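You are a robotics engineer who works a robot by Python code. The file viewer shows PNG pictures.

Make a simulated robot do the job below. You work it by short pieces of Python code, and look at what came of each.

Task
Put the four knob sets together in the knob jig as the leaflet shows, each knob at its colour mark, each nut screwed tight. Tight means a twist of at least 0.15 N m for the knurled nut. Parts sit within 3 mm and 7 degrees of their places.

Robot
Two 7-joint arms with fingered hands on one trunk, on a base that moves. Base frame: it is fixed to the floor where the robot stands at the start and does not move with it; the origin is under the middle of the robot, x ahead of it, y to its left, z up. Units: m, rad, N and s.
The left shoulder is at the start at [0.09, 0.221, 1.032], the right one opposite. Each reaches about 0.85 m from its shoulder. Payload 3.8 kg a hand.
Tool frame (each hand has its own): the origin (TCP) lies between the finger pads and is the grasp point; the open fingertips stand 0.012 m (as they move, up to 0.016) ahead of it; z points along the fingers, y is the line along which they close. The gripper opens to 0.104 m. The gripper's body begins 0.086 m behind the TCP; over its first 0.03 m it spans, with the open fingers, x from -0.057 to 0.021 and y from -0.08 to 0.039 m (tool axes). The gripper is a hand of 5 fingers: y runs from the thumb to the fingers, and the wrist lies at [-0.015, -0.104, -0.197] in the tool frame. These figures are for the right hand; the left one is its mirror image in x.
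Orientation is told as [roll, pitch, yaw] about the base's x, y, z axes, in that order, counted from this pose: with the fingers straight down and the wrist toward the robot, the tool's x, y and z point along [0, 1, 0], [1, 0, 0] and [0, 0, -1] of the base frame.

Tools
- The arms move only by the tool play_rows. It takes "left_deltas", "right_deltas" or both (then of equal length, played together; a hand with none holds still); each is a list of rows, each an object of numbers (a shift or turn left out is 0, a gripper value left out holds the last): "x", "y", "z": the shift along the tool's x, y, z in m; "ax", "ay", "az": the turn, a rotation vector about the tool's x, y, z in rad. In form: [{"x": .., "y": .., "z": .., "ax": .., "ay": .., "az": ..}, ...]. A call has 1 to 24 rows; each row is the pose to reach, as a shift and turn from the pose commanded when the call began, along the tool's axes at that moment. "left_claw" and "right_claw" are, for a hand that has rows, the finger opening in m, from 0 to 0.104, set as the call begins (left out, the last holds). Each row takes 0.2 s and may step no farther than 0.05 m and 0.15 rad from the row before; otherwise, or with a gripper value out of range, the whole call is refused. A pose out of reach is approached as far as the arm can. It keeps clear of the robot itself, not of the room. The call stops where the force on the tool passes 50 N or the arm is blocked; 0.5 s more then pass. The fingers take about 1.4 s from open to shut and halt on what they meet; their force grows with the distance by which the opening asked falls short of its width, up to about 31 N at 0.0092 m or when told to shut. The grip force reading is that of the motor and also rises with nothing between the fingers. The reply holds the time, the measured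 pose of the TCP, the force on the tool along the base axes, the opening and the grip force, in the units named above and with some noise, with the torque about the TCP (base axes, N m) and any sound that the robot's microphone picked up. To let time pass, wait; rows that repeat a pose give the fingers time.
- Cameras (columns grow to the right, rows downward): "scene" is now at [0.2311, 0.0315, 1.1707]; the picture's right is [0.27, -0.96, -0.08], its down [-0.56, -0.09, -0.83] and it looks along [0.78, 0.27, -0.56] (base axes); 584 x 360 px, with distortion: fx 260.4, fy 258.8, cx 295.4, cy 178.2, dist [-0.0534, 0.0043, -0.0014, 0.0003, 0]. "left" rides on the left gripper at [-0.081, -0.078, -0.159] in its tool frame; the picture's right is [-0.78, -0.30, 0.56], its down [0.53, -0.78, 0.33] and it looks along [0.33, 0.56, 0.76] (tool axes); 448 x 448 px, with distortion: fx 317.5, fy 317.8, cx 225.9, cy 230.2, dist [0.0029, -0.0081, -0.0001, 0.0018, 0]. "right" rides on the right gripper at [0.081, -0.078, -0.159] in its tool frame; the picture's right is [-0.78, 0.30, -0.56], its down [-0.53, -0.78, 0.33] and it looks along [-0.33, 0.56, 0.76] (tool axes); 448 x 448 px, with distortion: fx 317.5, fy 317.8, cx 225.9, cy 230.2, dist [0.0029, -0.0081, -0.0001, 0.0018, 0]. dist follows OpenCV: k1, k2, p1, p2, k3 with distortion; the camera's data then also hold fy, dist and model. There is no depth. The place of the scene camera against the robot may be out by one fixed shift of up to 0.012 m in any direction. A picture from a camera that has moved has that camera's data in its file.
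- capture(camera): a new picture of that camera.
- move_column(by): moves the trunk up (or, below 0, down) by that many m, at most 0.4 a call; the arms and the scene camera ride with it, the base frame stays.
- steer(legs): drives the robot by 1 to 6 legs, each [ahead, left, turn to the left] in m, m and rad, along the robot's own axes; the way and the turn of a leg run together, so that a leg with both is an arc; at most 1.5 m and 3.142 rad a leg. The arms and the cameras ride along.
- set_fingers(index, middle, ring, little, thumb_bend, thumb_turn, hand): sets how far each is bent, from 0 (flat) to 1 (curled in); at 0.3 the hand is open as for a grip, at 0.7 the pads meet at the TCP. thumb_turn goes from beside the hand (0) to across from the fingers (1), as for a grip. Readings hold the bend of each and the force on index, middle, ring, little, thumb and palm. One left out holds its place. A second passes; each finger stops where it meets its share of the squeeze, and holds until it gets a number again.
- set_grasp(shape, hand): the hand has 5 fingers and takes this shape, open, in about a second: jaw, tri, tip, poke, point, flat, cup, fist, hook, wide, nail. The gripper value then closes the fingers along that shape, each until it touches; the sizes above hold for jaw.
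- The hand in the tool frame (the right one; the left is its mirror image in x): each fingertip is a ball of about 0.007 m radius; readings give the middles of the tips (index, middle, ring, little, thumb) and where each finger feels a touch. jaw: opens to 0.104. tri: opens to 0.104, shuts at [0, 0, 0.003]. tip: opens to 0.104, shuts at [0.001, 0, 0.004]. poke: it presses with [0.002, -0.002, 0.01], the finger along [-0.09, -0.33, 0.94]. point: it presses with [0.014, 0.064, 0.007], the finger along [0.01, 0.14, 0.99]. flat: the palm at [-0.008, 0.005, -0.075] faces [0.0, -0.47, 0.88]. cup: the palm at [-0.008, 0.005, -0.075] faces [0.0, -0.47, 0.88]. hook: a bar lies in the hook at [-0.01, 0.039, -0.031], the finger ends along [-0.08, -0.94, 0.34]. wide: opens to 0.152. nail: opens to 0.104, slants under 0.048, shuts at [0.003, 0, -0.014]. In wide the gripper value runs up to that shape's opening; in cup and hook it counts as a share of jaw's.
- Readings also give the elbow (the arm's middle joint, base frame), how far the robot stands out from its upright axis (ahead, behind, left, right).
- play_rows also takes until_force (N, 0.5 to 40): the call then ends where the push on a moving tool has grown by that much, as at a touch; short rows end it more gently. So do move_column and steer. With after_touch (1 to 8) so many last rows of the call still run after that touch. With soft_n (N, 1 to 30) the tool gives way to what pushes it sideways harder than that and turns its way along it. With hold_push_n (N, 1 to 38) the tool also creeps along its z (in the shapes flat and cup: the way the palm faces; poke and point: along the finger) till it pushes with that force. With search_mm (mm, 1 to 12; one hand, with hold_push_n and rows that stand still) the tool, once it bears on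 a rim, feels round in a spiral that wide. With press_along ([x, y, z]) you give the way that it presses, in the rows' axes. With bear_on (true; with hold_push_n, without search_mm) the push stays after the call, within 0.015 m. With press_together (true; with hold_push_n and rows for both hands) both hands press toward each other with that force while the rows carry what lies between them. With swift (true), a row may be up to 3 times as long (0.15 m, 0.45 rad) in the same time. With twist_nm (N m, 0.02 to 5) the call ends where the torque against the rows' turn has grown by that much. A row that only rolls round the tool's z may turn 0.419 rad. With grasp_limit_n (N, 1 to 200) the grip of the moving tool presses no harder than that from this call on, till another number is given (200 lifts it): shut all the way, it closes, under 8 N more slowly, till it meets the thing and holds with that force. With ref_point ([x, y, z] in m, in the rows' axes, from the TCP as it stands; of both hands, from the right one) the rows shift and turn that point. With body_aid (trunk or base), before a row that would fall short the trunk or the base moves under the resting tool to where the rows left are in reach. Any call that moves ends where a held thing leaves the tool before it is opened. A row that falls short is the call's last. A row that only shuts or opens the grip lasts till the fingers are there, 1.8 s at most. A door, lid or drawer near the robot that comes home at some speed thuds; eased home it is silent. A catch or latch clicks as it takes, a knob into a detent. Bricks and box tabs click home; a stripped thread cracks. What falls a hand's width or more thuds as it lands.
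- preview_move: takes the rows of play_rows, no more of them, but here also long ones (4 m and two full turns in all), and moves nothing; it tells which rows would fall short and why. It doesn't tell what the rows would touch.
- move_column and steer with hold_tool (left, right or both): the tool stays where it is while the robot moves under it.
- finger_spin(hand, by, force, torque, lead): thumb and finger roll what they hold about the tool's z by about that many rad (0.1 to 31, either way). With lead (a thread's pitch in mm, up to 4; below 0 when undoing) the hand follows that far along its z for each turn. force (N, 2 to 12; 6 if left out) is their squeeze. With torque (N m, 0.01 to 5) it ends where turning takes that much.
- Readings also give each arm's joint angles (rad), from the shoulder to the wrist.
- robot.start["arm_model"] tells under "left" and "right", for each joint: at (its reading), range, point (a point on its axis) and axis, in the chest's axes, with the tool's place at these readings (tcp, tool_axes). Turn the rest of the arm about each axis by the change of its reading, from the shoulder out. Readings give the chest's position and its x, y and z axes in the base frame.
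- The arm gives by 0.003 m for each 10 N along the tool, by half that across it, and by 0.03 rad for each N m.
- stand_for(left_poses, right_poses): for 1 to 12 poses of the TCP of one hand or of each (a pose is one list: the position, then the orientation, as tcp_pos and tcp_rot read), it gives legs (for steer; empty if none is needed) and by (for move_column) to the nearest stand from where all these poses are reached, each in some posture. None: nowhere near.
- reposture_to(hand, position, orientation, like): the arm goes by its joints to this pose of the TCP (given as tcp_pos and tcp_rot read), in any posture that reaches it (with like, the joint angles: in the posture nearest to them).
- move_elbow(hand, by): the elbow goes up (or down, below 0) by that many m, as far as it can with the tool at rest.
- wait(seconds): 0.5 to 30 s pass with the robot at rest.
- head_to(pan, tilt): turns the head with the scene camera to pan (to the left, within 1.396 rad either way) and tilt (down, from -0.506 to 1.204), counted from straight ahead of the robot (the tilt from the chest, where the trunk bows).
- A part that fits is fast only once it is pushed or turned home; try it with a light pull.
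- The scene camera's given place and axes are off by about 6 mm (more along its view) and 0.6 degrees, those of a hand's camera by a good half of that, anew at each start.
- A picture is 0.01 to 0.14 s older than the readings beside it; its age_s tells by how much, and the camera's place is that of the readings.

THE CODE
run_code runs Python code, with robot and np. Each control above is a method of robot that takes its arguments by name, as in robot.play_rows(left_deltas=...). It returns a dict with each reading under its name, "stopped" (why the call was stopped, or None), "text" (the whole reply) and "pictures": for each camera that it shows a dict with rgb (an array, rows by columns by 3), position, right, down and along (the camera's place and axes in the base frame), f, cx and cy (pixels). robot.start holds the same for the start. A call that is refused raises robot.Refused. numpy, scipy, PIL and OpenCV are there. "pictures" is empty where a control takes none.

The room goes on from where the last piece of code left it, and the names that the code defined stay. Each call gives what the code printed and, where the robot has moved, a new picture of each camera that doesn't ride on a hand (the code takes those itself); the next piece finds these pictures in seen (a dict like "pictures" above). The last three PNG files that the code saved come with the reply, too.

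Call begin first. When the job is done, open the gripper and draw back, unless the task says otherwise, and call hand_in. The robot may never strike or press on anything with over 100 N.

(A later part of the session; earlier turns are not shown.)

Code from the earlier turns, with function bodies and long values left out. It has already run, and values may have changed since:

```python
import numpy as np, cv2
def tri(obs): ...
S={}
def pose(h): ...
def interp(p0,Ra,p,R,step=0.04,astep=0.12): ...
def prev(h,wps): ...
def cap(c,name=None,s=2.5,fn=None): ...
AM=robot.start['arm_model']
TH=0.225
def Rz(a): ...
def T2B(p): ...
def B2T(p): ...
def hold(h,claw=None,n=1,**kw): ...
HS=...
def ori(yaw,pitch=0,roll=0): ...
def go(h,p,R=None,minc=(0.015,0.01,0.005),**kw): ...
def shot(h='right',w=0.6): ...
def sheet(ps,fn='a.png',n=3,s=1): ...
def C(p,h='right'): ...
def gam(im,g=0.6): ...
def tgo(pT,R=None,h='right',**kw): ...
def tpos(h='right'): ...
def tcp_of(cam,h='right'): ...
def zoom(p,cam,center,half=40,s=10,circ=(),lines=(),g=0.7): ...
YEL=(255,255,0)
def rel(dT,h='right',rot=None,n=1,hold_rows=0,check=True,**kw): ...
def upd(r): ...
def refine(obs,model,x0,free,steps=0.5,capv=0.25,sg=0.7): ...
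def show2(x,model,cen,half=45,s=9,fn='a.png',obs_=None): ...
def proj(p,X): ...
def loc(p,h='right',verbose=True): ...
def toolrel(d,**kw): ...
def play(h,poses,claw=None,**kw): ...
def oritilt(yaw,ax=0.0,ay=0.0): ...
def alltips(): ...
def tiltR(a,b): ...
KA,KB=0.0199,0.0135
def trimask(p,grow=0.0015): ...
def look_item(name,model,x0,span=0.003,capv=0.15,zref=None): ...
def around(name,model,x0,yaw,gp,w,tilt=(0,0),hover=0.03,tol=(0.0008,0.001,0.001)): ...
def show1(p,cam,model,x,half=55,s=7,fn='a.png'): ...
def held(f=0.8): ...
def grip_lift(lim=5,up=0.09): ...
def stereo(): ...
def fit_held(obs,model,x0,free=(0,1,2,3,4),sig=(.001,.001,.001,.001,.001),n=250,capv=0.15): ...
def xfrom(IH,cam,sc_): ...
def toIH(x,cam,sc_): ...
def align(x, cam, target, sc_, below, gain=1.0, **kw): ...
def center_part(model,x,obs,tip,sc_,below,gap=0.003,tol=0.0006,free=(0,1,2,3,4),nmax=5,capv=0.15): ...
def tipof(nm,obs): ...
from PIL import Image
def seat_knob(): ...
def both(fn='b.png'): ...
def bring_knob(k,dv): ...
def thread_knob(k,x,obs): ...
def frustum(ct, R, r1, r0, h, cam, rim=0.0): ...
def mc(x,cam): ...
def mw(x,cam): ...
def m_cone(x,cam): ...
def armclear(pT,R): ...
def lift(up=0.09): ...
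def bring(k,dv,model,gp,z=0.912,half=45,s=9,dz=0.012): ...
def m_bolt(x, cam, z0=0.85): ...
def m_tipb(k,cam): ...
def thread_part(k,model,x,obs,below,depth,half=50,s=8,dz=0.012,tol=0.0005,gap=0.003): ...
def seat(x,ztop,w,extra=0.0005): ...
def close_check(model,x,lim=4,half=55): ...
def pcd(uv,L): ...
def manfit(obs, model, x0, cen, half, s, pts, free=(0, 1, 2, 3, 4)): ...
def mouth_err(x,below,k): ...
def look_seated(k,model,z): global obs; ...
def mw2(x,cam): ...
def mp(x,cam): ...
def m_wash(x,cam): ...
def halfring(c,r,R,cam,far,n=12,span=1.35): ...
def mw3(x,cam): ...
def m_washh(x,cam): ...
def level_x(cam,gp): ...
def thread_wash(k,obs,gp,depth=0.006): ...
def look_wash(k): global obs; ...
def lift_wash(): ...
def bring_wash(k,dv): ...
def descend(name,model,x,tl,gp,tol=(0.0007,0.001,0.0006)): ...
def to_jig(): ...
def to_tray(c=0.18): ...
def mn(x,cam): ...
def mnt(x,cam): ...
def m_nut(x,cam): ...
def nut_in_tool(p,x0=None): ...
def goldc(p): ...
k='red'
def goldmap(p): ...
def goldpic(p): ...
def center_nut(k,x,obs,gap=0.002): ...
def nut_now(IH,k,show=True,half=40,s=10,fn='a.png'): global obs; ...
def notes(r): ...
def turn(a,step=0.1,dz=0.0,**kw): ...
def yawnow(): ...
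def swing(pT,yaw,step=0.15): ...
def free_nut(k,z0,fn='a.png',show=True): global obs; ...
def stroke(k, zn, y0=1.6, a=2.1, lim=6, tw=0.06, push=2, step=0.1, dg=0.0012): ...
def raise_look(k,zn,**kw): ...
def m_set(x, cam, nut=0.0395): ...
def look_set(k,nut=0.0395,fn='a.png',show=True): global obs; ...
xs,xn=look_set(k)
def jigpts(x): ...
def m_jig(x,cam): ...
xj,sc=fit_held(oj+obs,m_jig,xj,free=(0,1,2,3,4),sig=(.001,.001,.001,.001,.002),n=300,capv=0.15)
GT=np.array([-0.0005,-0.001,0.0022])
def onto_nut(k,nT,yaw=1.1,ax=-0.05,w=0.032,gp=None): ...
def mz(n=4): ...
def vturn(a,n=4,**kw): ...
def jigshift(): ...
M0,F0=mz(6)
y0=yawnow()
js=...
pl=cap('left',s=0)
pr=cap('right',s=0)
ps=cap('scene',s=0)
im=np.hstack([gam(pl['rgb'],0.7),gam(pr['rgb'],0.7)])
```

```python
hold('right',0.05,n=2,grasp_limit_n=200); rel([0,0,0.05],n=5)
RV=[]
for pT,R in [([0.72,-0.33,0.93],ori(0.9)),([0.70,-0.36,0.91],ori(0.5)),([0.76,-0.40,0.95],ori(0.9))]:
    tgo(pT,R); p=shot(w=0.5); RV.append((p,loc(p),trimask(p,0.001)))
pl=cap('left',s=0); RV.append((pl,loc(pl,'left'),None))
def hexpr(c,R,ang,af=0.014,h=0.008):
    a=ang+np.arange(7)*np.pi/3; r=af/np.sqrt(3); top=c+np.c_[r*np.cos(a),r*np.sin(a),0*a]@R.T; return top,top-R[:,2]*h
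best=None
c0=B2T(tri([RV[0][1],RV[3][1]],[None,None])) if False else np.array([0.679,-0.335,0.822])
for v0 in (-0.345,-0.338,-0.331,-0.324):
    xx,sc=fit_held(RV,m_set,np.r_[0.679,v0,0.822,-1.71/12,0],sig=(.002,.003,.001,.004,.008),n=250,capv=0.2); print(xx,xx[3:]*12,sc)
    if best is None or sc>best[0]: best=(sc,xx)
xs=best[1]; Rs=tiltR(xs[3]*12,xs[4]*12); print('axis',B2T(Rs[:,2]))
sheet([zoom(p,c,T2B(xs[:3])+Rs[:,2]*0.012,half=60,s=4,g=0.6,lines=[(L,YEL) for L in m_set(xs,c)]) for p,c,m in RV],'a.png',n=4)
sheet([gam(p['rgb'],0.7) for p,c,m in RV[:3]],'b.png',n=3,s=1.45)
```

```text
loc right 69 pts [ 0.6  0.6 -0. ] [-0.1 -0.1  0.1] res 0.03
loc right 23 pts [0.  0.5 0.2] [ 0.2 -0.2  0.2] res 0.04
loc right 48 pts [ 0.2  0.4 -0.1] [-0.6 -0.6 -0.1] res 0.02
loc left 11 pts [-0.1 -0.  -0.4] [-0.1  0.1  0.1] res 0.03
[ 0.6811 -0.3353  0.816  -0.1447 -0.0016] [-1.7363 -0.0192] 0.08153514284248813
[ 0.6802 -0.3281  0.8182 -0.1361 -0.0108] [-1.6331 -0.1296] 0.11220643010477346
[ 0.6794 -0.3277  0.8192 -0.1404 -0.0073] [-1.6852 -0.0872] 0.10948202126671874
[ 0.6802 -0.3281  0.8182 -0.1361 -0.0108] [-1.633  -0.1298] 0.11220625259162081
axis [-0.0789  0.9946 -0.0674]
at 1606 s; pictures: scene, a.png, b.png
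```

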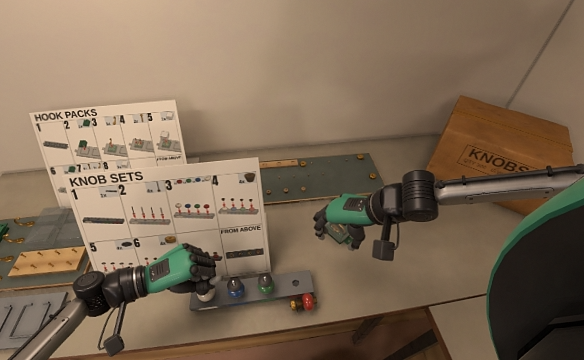

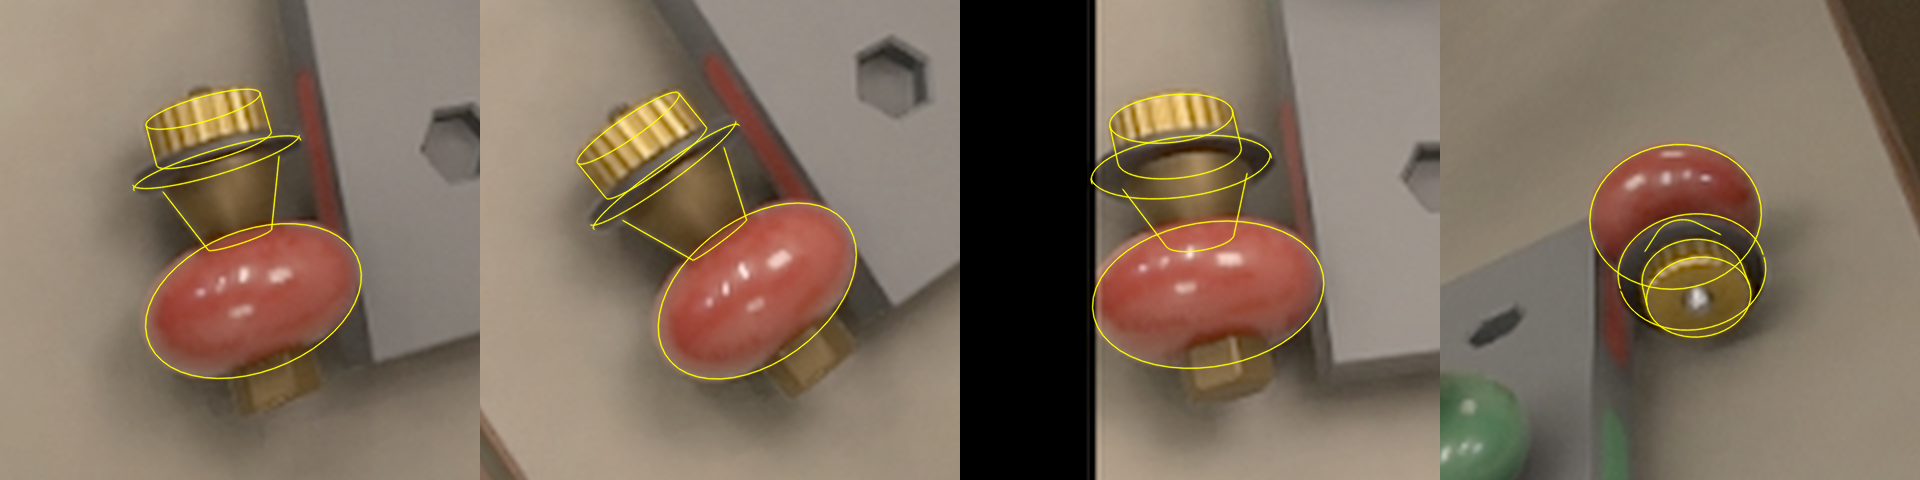

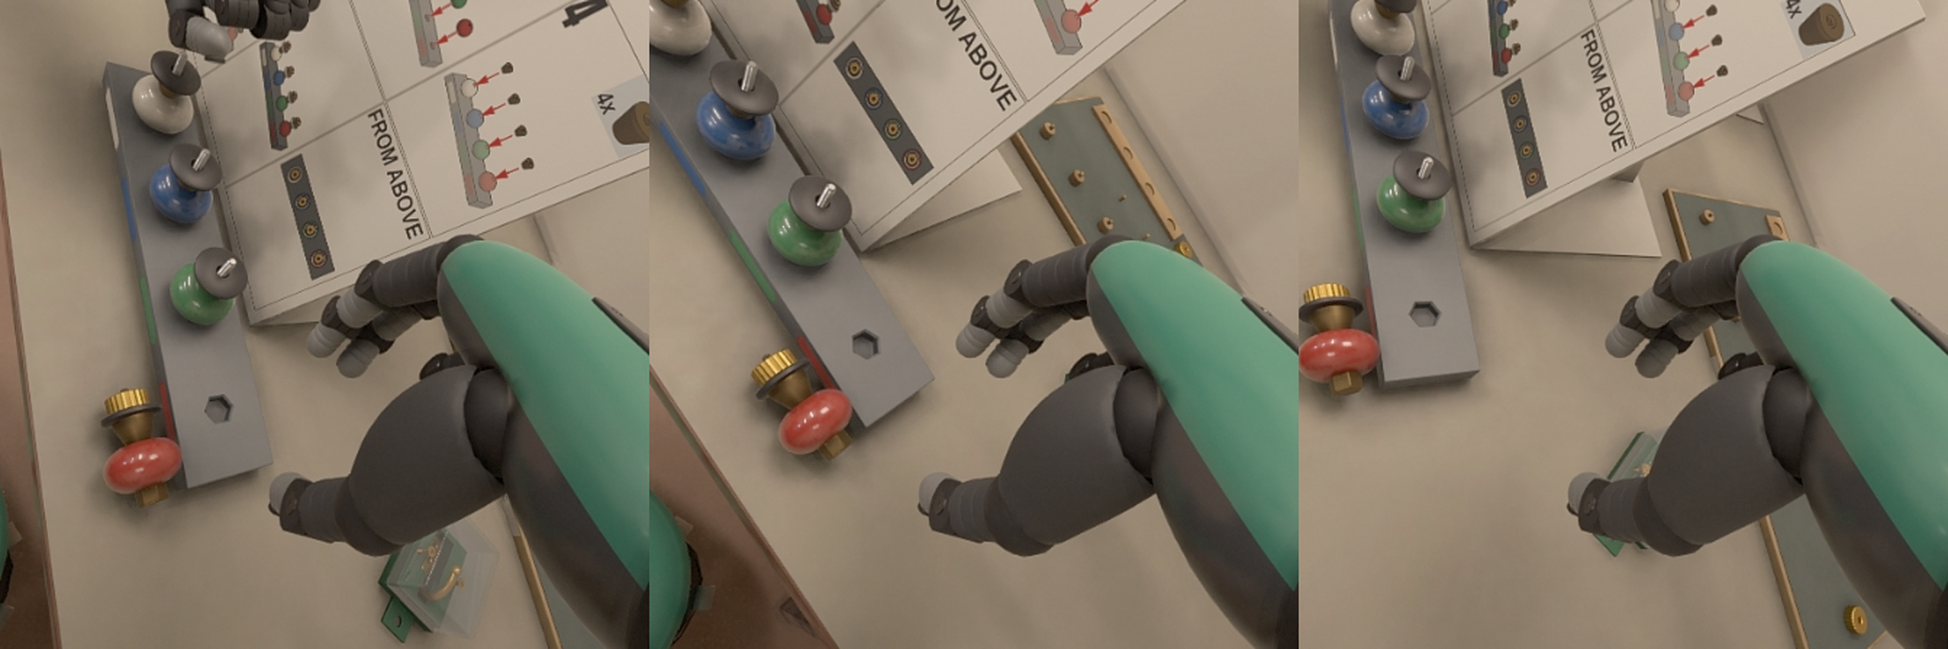

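```python
print(HS)
def topview(p,c,z,u0=0.60,u1=0.92,v0=-0.56,v1=-0.24,s=2500):
    uu=np.arange(u1,u0,-1/s); vv=np.arange(v1,v0,-1/s); U,V=np.meshgrid(uu,vv,indexing='ij'); P=np.c_[U.ravel(),V.ravel(),np.full(U.size,z)]@Rz(TH).T
    uv=proj(c,P).astype(np.float32); im=gam(cv2.remap(p['rgb'],uv[:,0].reshape(U.shape),uv[:,1].reshape(U.shape),cv2.INTER_LINEAR),0.7).copy()
    for u in np.arange(u0,u1,0.04): y=int((u1-u)*s); cv2.line(im,(0,y),(12,y),(255,255,0),1); cv2.putText(im,'%.2f'%u,(14,y+4),0,0.45,(255,255,0),1)
    for v in np.arange(v0,v1,0.04): x_=int((v1-v)*s); cv2.line(im,(x_,0),(x_,12),(255,255,0),1); cv2.putText(im,'%.2f'%v,(x_-20,26),0,0.45,(255,255,0),1)
    return im
sheet([topview(RV[0][0],RV[0][1],0.80),topview(RV[2][0],RV[2][1],0.80)],'a.png',n=2)
for psi in (0,0.3,0.6,0.9):
    for phi,pT in ((0.78,[0.735,-0.42,0.822]),(-0.78,[0.735,-0.42,0.822])):
        R=oritilt(psi,0,phi); print('psi',psi,'phi',phi,'wrist',np.round(B2T(T2B(pT)+R@[-0.015,-0.104,-0.197]),3),'cam',np.round(B2T(T2B(pT)+R@[0.081,-0.078,-0.159]),3),prev('right',[(T2B([0.735,-0.42,0.93]),ori(psi)),(T2B(pT),R)])[:50].split('\n')[0],armclear(pT,R)[1:])
```

```text
(p, cT, half, res=5e-05, h='right', raw=False)
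[((0, 0.012, 0.003), 0.009), ((0, -0.012, 0.003), 0.009), ((0.005, 0.03, -0.03), 0.012), ((0.005, 0.035, -0.06), 0.014), ((-0.04, 0.025, -0.06), 0.016), ((-0.015, 0.025, -0.05), 0.016), ((0, -0.035, -0.04), 0.016), ((0, -0.04, -0.08), 0.025), ((-0.017, 0.0, -0.1), 0.042), ((-0.017, -0.05, -0.13), 0.045), ((-0.015, -0.104, -0.197), 0.055), ((0.081, -0.078, -0.159), 0.03)]
psi 0 phi 0.78 wrist [ 0.631 -0.569  0.952] cam [ 0.657 -0.474  0.992] every row is in reach (array([-0.57,  1.04, -0.42,  1.72,  0.91,  0.2 ,  0.84]), (0.158, np.float64(0.471), np.float64(0.009)))
psi 0 phi -0.78 wrist [ 0.631 -0.292  0.973] cam [ 0.657 -0.251  0.878] every row is in reach (array([-0.29,  0.22, -0.49,  1.73, -0.92, -1.46,  0.72]), (0.092, np.float64(0.471), np.float64(0.009)))
psi 0.3 phi 0.78 wrist [ 0.68  -0.593  0.952] cam [ 0.677 -0.495  0.992] every row is in reach (array([ 0.09,  1.26, -1.17,  1.59,  0.59,  0.4 ,  1.26]), (0.155, np.float64(0.454), np.float64(0.009)))
psi 0.3 phi -0.78 wrist [ 0.598 -0.329  0.973] cam [ 0.61  -0.281  0.878] every row is in reach (array([-0.34,  0.45, -0.6 ,  1.84, -0.85, -1.31,  0.7 ]), (0.104, np.float64(0.484), np.float64(0.009)))
psi 0.6 phi 0.78 wrist [ 0.733 -0.602  0.952] cam [ 0.701 -0.509  0.992] every row is in reach (array([-0.37,  0.68, -0.03,  1.43,  1.86, -0.95, -0.76]), (0.152, np.float64(0.431), np.float64(0.009)))
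psi 0.6 phi -0.78 wrist [ 0.577 -0.373  0.973] cam [ 0.575 -0.324  0.878] every row is in reach (array([-0.38,  0.67, -0.68,  1.92, -0.83, -1.12,  0.7 ]), (0.108, np.float64(0.491), np.float64(0.009)))
psi 0.9 phi 0.78 wrist [ 0.787 -0.594  0.952] cam [ 0.729 -0.515  0.992] every row is in reach (array([-0.13,  0.73, -0.21,  1.26,  1.87, -1.18, -0.9 ]), (0.144, np.float64(0.41), np.float64(0.009)))
psi 0.9 phi -0.78 wrist [ 0.57  -0.422  0.973] cam [ 0.554 -0.376  0.878] every row is in reach (array([-0.46,  0.83, -0.65,  1.96, -0.88, -0.85,  0.69]), (0.117, np.float64(0.499), np.float64(0.009)))
at 1606 s; pictures: scene, a.png
```

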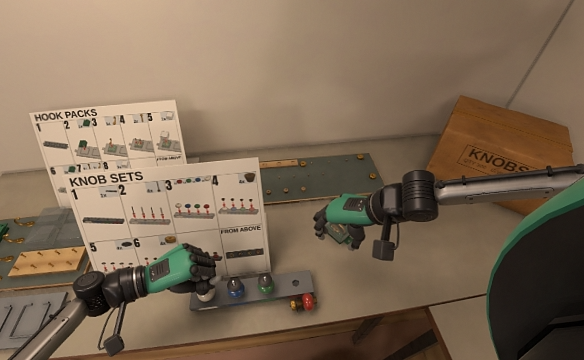

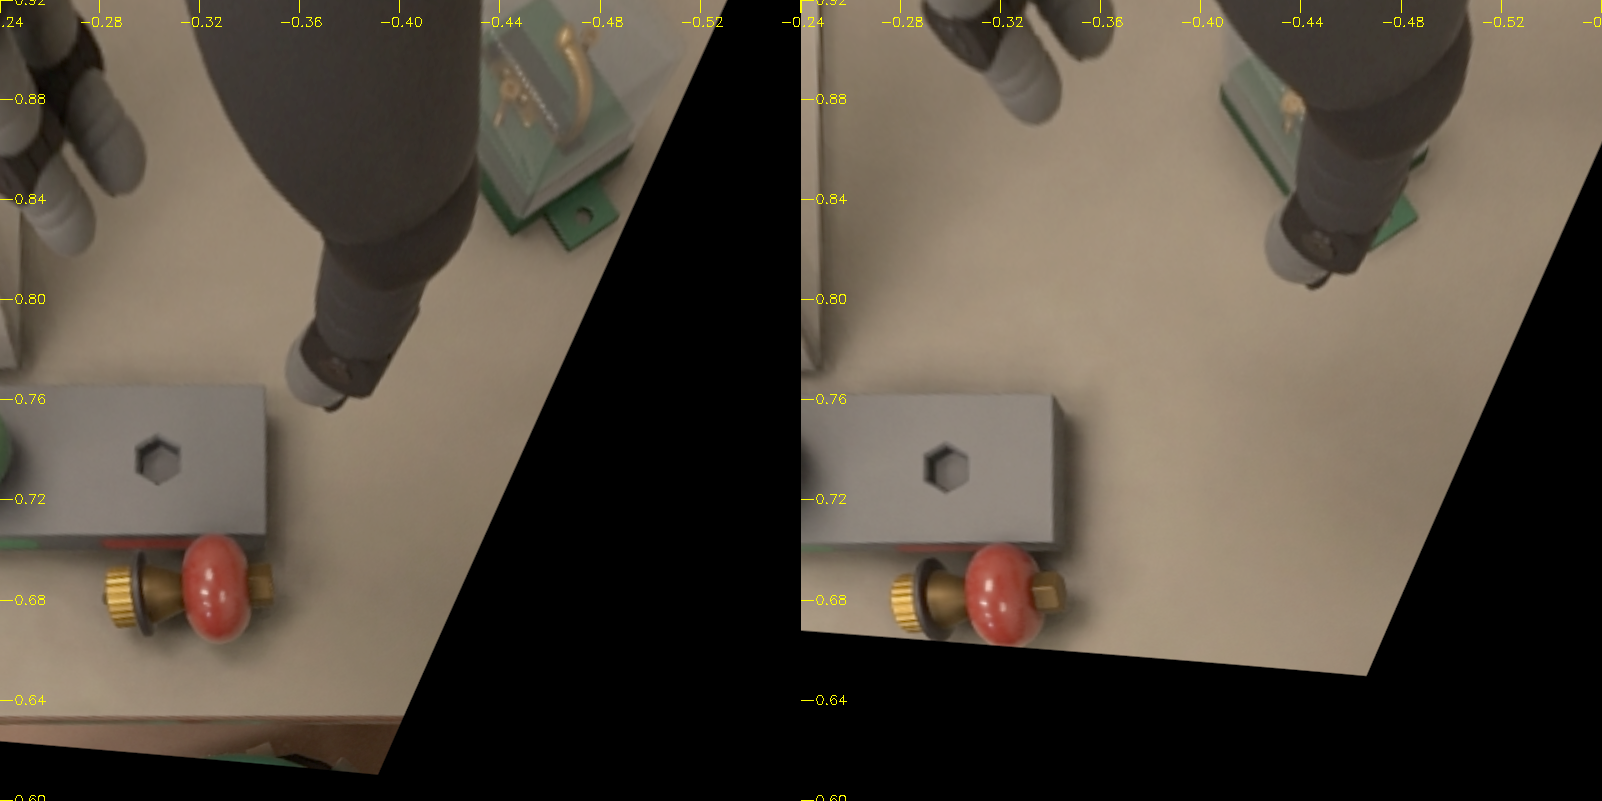

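```python
print(np.round(AM['right']['range'],2))
xs,sc=refine(RV,m_set,xs,[0,1,2,3,4],capv=0.2); Rs=tiltR(xs[3]*12,xs[4]*12); axT=B2T(Rs[:,2]); print(xs,axT)
yawA=np.arctan2(axT[1],axT[0]); RA=oritilt(yawA,0.06,0); mid=T2B(xs[:3])+Rs[:,2]*0.0097; GA=np.array([-0.0003,0,0.0035])
def servo(pt,gp,tol=(0.0007,0.001,0.0008),nmax=5,cam=None):
    for i in range(nmax+1):
        p=shot(w=0.5); c=loc(p,verbose=False); t,Rr=tcp_of(c); e=Rr.T@(pt-t)-gp
        if (np.abs(e)<tol).all() or i==nmax: break
        big=np.linalg.norm(e)>0.003; r=toolrel(e*(1 if big else 0.7),n=max(2,int(np.linalg.norm(e)/0.003)),until_force=2.5)
        if r['stopped']: raise Exception('touch')
    print('servo residual mm',np.round(e*1000,1),i); return p,c
hold('right',0.076,grasp_limit_n=200)
tgo([0.70,-0.36,0.93],ori(1.3),step=0.03)
go('right',mid+[0,0,0.06]-RA@GA,RA,step=0.025); print(S['right_joint angles'])
p,c=servo(mid+[0,0,0.03],GA,tol=(0.001,0.0015,0.002))
pl=cap('left',s=0); obs=[(p,c,trimask(p,0.001)),(pl,loc(pl,'left'),None)]; alltips()
show2(xs,m_set,mid+[0,0,0.015],half=110,s=4)
```

```text
[[-1.15  2.97]
 [-0.4   2.57]
 [-2.57  2.57]
 [ 0.03  2.51]
 [-2.86  2.86]
 [-2.01  2.01]
 [-3.    3.  ]]
[ 0.6802 -0.3281  0.8182 -0.1361 -0.0108] [-0.0789  0.9946 -0.0674]
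[-0.03, 1.035, -0.675, 2.084, 1.122, -0.848, -0.731]
servo residual mm [-0.2 -1.1 -0.2] 1
loc left 11 pts [-0.1 -0.  -0.4] [-0.1  0.1  0.1] res 0.04
   no touch tips [0.0096, 0.0455, 0.0038] [-0.0089, 0.0444, 0.0037] [0.0004, -0.0452, 0.0033]
at 1613 s; pictures: scene, a.png
```

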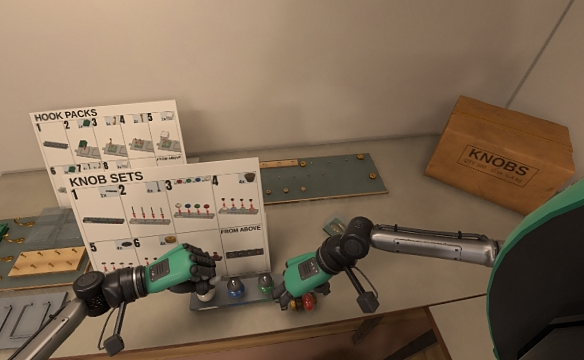

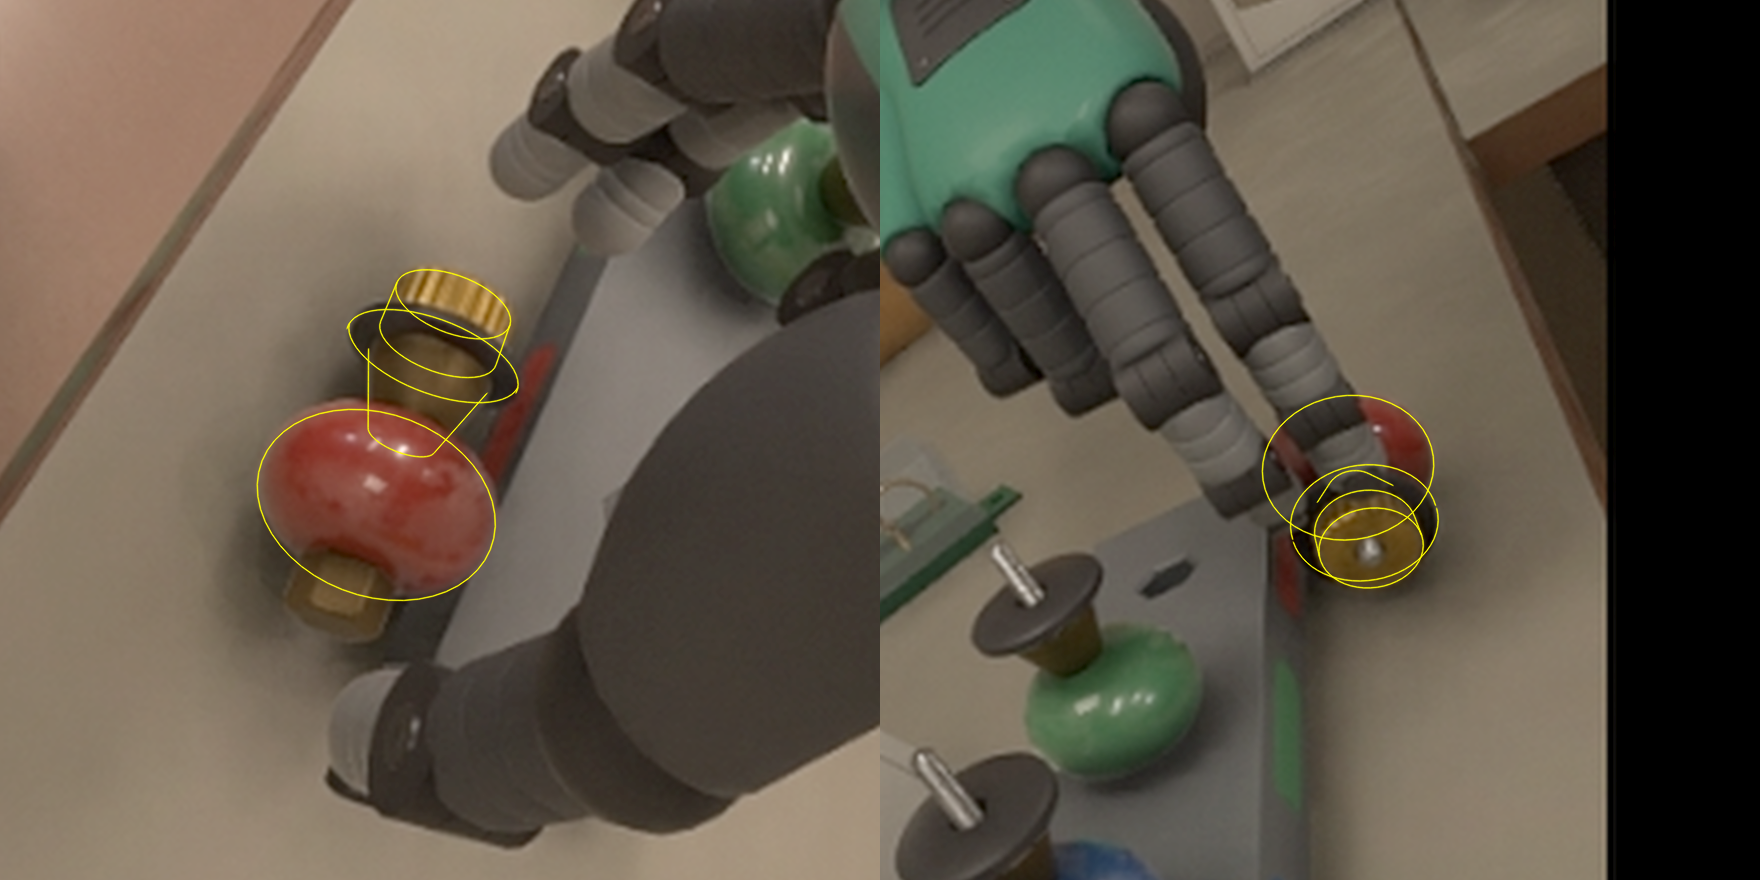

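```python
best=None
for z0 in (0.8185,0.820,0.8215):
    xx,sc=fit_held(RV+[obs[0]],m_set,np.r_[xs[:2],z0,xs[3:]],sig=(.001,.001,.0007,.003,.003),n=150,capv=0.2); print(xx,B2T(tiltR(xx[3]*12,xx[4]*12)[:,2]),sc)
    if best is None or sc>best[0]: best=(sc,xx)
xs=best[1]; Rs=tiltR(xs[3]*12,xs[4]*12); mid=T2B(xs[:3])+Rs[:,2]*0.0097
sheet([zoom(p_,c_,T2B(xs[:3])+Rs[:,2]*0.012,half=48,s=4,g=0.6,lines=[(L,YEL) for L in m_set(xs,c_)]) for p_,c_,m in RV+[obs[0]]],'b.png',n=5)
p,c=servo(mid,GA)
pl=cap('left',s=0); obs=[(p,c,trimask(p,0.001)),(pl,loc(pl,'left'),None)]; alltips()
show2(xs,m_set,mid,half=88,s=5)
```

```text
[ 0.6812 -0.3271  0.8167 -0.1309 -0.0144] [-0.1091  0.994  -0.0097] 0.10844522982134142
[ 0.6802 -0.3271  0.8189 -0.1369 -0.0107] [-0.0778  0.994  -0.0769] 0.10685292834470725
[ 0.6803 -0.3278  0.8178 -0.1346 -0.0117] [-0.0866  0.995  -0.05  ] 0.10732831953493097
servo residual mm [-0.5 -0.1 -0.2] 1
loc left 11 pts [-0.1 -0.  -0.4] [-0.1  0.1  0. ] res 0.03
   no touch tips [0.0096, 0.0455, 0.0038] [-0.0089, 0.0444, 0.0037] [0.0004, -0.0452, 0.0033]
at 1616 s; pictures: scene, b.png, a.png
```

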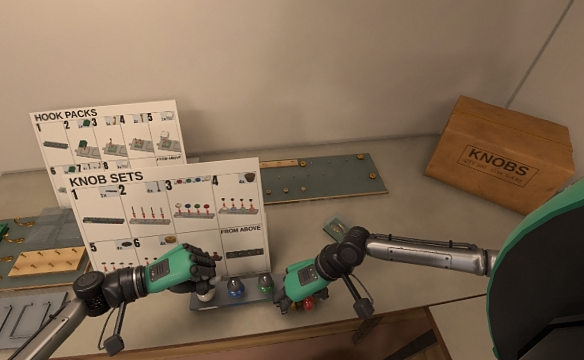

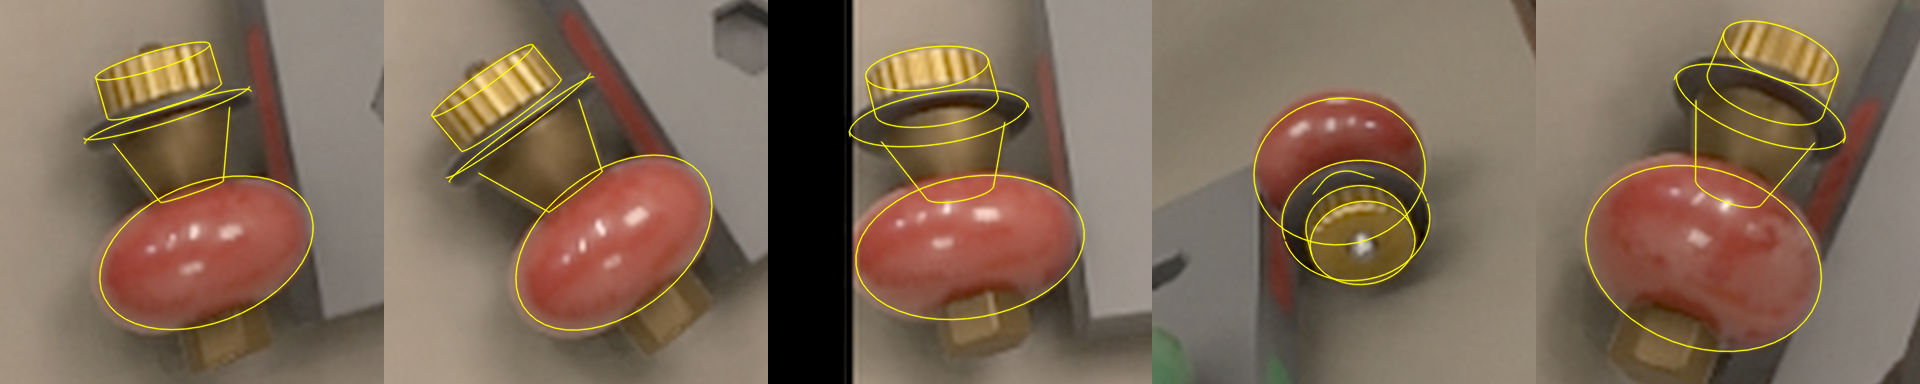

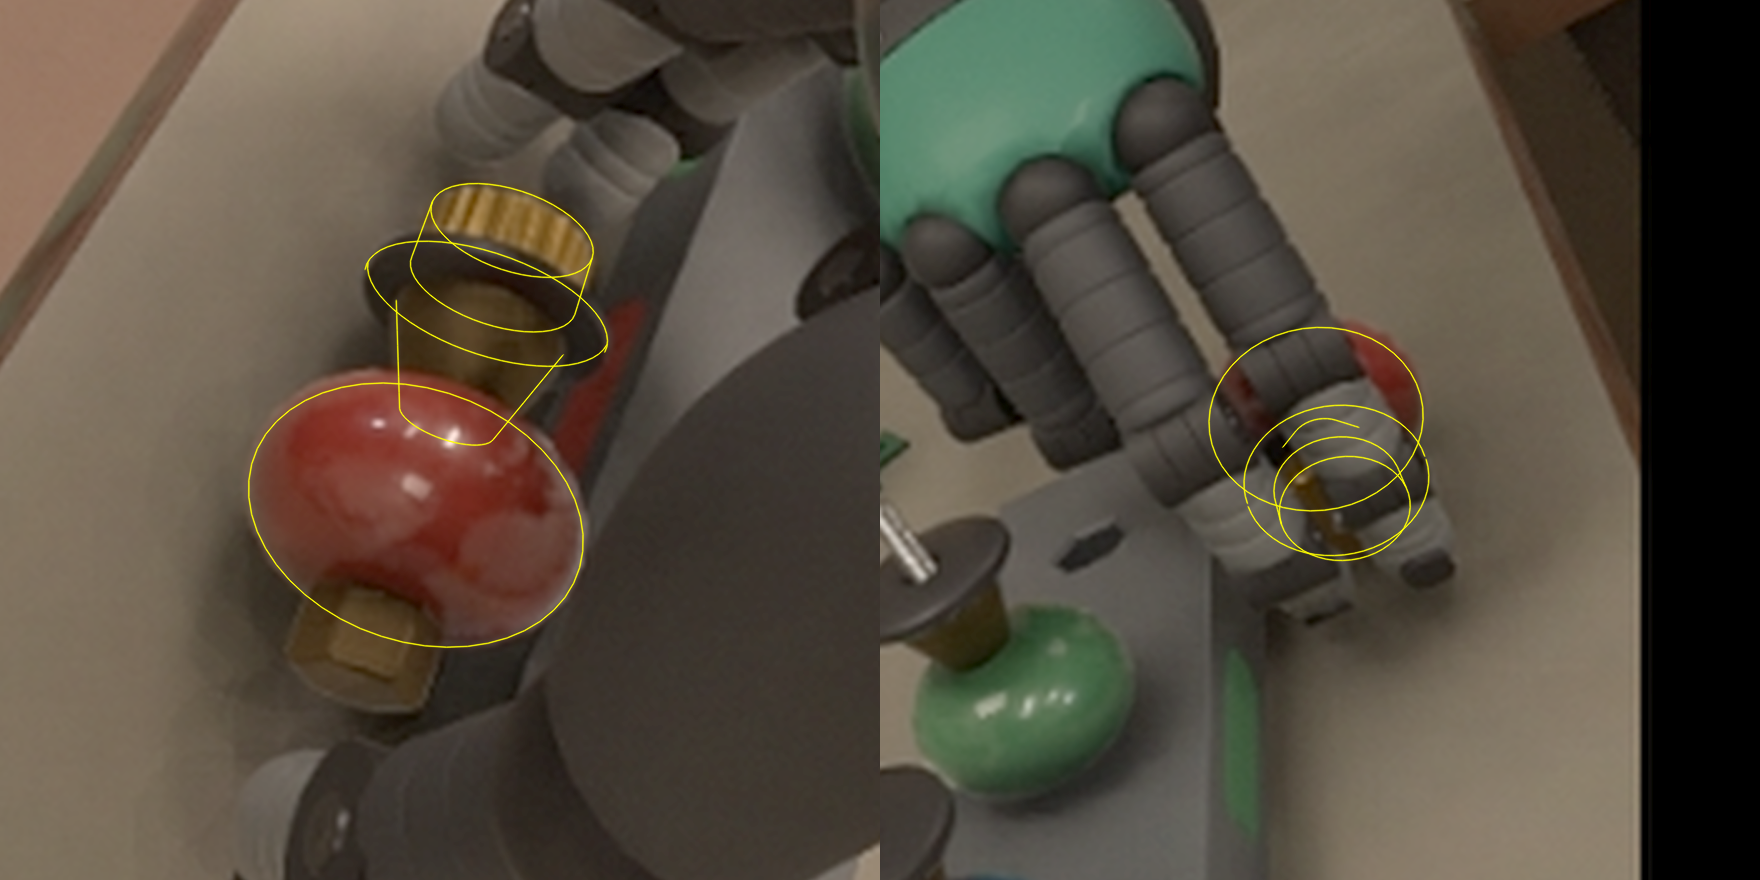

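```python
rel([0,0,0.001],n=2)
hold('right',0.054,n=2,grasp_limit_n=6); hold('right',n=3); print(S['right_finger forces'],S['right_width'],S['right_force']); alltips()
obs=stereo(); print(S['right_finger forces']); alltips(); show2(xs,m_set,mid,half=88,s=5)
```

```text
[2.6, 3.4, 0.1, 0.1, 5.8, 0.0] 0.0565 [-0.7, 0.4, -0.2]
   right_touch: [[0.0089, 0.0311, 0.0035], [-0.0089, 0.0294, 0.0036], -, -, [-0.0003, -0.0305, 0.0031]] tips [0.0096, 0.0365, 0.0043] [-0.0087, 0.036, 0.0039] [0.0003, -0.0359, 0.0029]
[2.6, 3.4, 0.0, 0.0, 5.9, 0.0]
   right_touch: [[0.0084, 0.0316, 0.0035], [-0.0083, 0.0299, 0.0041], -, -, [0.0001, -0.0301, 0.003]] tips [0.0096, 0.0365, 0.0043] [-0.0087, 0.036, 0.0039] [0.0003, -0.0359, 0.0029]
at 1620 s; pictures: scene, a.png
```

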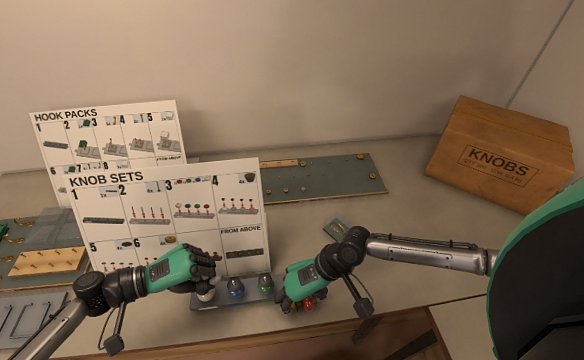

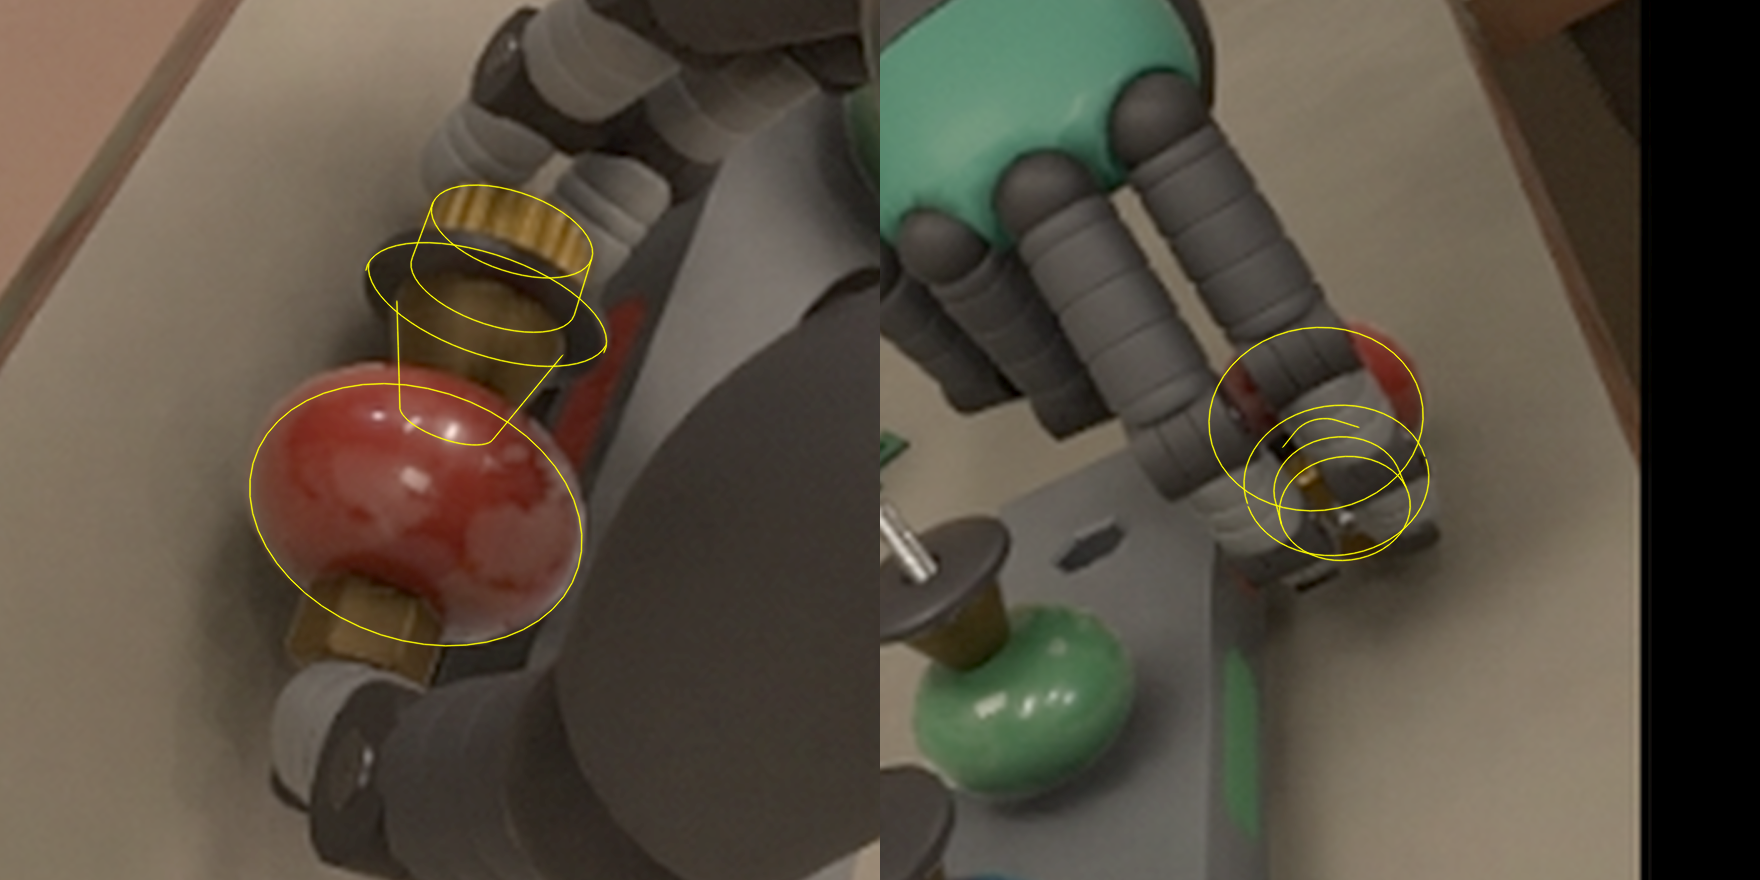

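```python
z0A=tpos()[2]; rel([-0.001,0,0.006],n=4); print(mz(2),S['right_finger forces']); held(); alltips()
rel([0,-0.112,0],n=12,until_force=4); held()
p0,Ra=pose('right'); Rn=Rz(0.6+np.pi/2-yawA)@Ra; pn=T2B([0.7245,-0.432,tpos()[2]]); print(prev('right',[(pn,Rn)])[:40])
play('right',interp(p0,Ra,pn,Rn,step=0.006,astep=0.06)); held(); alltips(); print(mz(2),S['right_joint angles'])
r=rel([0,0,-0.009],n=12,until_force=1.8); print(r['stopped'],tpos(),z0A,mz(2))
p=shot(w=0.5); Image.fromarray(gam(p['rgb'],0.7)).resize((896,896),Image.LANCZOS).save('a.png')
```

```text
(array([ 0.   ,  0.01 , -0.005]), array([ 0. ,  0.1, -1.4])) [2.6, 3.3, 0.0, 0.1, 5.8, 0.0]
   right_touch: [[0.0089, 0.0303, 0.004], [-0.0087, 0.0302, 0.0043], -, -, [0.0, -0.0305, 0.0032]] tips [0.0096, 0.0365, 0.0043] [-0.0086, 0.0352, 0.0039] [0.0003, -0.0359, 0.0029]
every row is in reach
right fingertips a
   right_touch: [[0.0097, 0.0299, 0.0041], [-0.009, 0.03, 0.0038], -, -, [-0.0002, -0.0312, 0.0038]] tips [0.0096, 0.0365, 0.0043] [-0.0086, 0.0352, 0.0039] [0.0003, -0.0359, 0.0029]
(array([0.005, 0.02 , 0.005]), array([ 0.1,  0. , -1.2])) [0.086, 1.045, -0.686, 1.655, 1.585, -1.114, -1.716]
  > stopped in row 11 (right hand): the force on the tool changed by as much as was asked; the commanded pose now lies on the row's line, as far along as the tool got
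stopped in row 11 (right hand): the force on the tool changed by as much as was asked; the commanded pose now lies on the row's line, as far along as the tool got [ 0.7242 -0.4309  0.821 ] 0.8218 (array([ 0.005, -0.01 ,  0.   ]), array([-0.3,  0.2, -0.4]))
at 1635 s; pictures: scene, a.png
```

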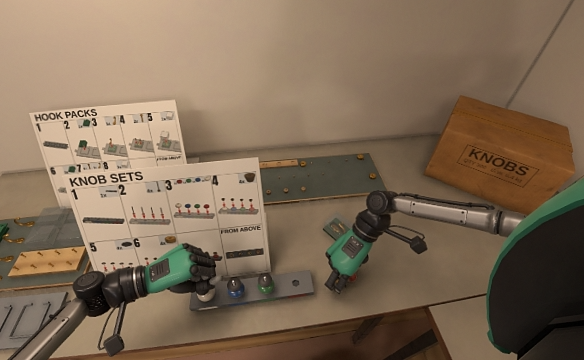

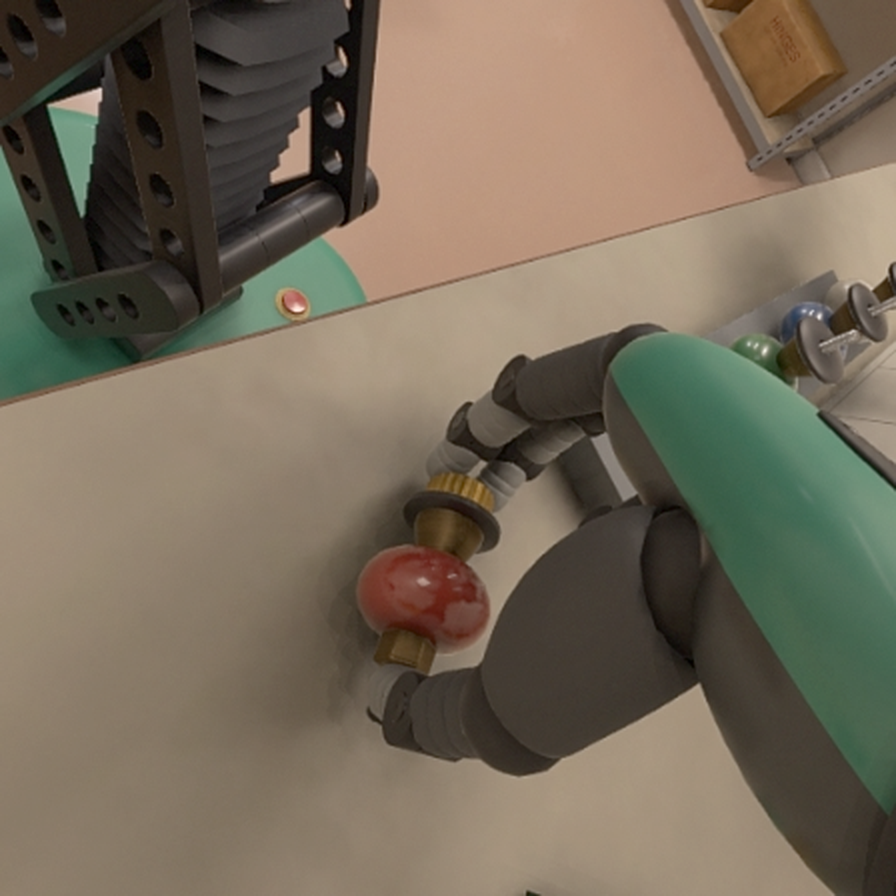

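```python
def redc(p):
    im=p['rgb'].astype(float); m=(im[...,0]>im[...,1]*1.7)&(im[...,0]>50); m[:240]=False; yy,xx=np.nonzero(m); return np.round([xx.mean(),yy.mean()],2),m.sum()
print(redc(p))
hold('right',0.066,n=1,grasp_limit_n=200)
for i in range(4):
    p=shot(w=0.5); print(redc(p),S['right_finger forces'])
Image.fromarray(gam(p['rgb'],0.7)).resize((896,896),Image.LANCZOS).save('a.png')
```

```text
(array([211.77, 296.12]), np.int64(2185))
(array([212.59, 296.54]), np.int64(2145)) [0.0, 0.1, 0.0, 0.0, 0.1, 0.0]
(array([212.51, 296.75]), np.int64(2216)) [0.0, 0.0, 0.1, 0.0, 0.0, 0.0]
(array([212.52, 296.8 ]), np.int64(2198)) [0.0, 0.0, 0.1, 0.1, 0.0, 0.0]
(array([212.5 , 296.87]), np.int64(2209)) [0.0, 0.0, 0.1, 0.0, 0.1, 0.0]
at 1638 s; pictures: scene, a.png
```

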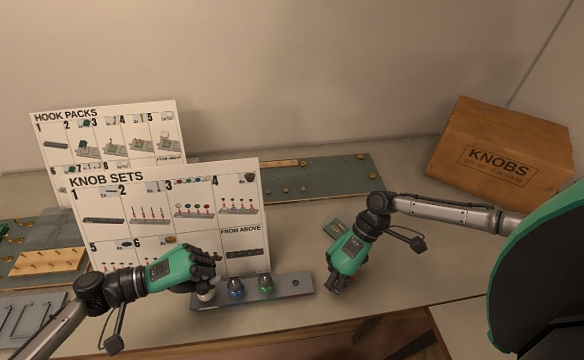

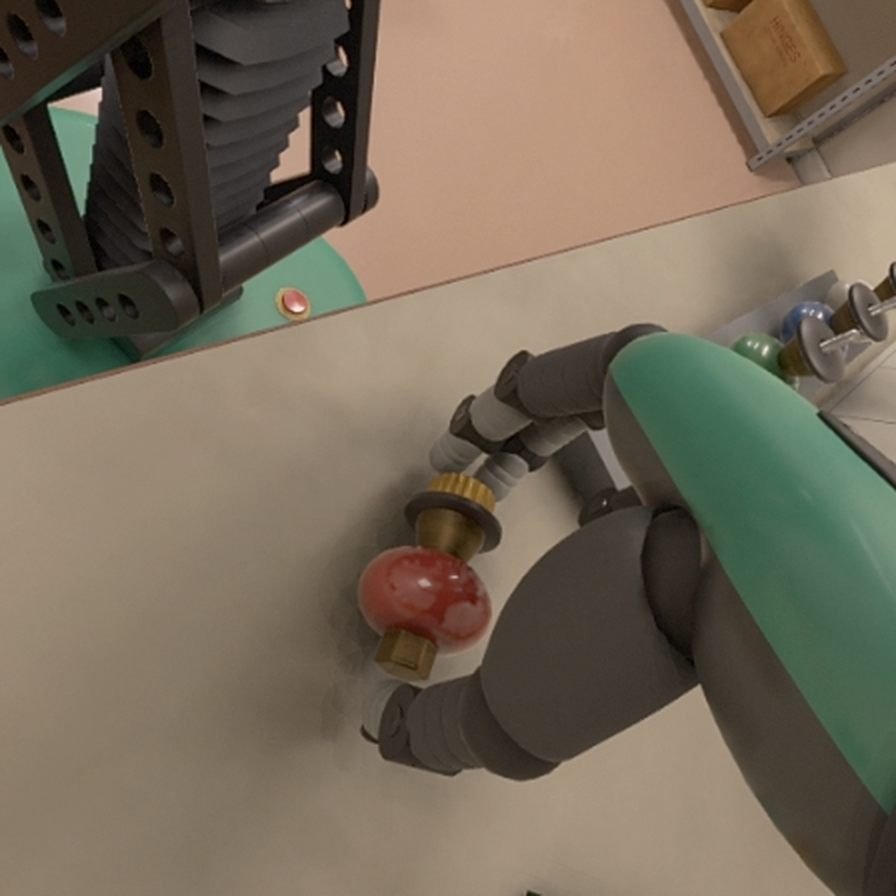

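```python
p_last=p
hold('right',0.08,n=1); rel([0,0,0.06],n=6)
RV=[(p_last,C(p_last),trimask(p_last,0.001))]
for pT,R in [([0.725,-0.42,0.88],ori(1.4)),([0.735,-0.42,0.875],ori(0.6)),([0.72,-0.42,0.885],oritilt(0.6,0,-0.5))]:
    tgo(pT,R,step=0.03); p=shot(w=0.5); RV.append((p,loc(p),trimask(p,0.001)))
pl=cap('left',s=0); RV.append((pl,loc(pl,'left'),None))
def frameax(ax):
    z=T2B(ax)/np.linalg.norm(ax); x_=np.cross([0,0,1.0],z); x_/=np.linalg.norm(x_); return np.c_[x_,np.cross(z,x_),z]
def xofax(c,ax):
    ax=np.array(ax)/np.linalg.norm(ax); w=np.cross([0,0,1.0],ax); w*=np.arccos(ax[2])/np.linalg.norm(w); return np.r_[c,w[:2]/12]
best=None
for z0 in (0.818,0.820):
    xx,sc=fit_held(RV,m_set,xofax([0.73,-0.44,z0],[-0.565,0.825,-0.1]),sig=(.0015,.0015,.0007,.003,.003),n=200,capv=0.2); print(xx,B2T(tiltR(xx[3]*12,xx[4]*12)[:,2]),sc)
    if best is None or sc>best[0]: best=(sc,xx)
xs=best[1]; Rs=tiltR(xs[3]*12,xs[4]*12)
sheet([zoom(p_,c_,T2B(xs[:3])+Rs[:,2]*0.012,half=65,s=5,g=0.6,lines=[(L,YEL) for L in m_set(xs,c_)]) for p_,c_,m in RV],'a.png',n=3); print(KA,KB)
```

```text
loc right 93 pts [0.2 0.1 0.7] [ 0.7 -0.6 -0.8] res 0.04
loc: only 3 points right
loc: only 0 points right
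loc left 11 pts [-0.1 -0.  -0.3] [-0.1  0.1  0. ] res 0.03
[ 0.7299 -0.4401  0.8181 -0.1118 -0.075 ] [-0.5564  0.8297 -0.0449] 0.10662548096018887
[ 0.73   -0.44    0.8177 -0.1103 -0.075 ] [-0.5617  0.8268 -0.03  ] 0.10637921805531736
0.0199 0.0135
at 1648 s; pictures: scene, a.png
```

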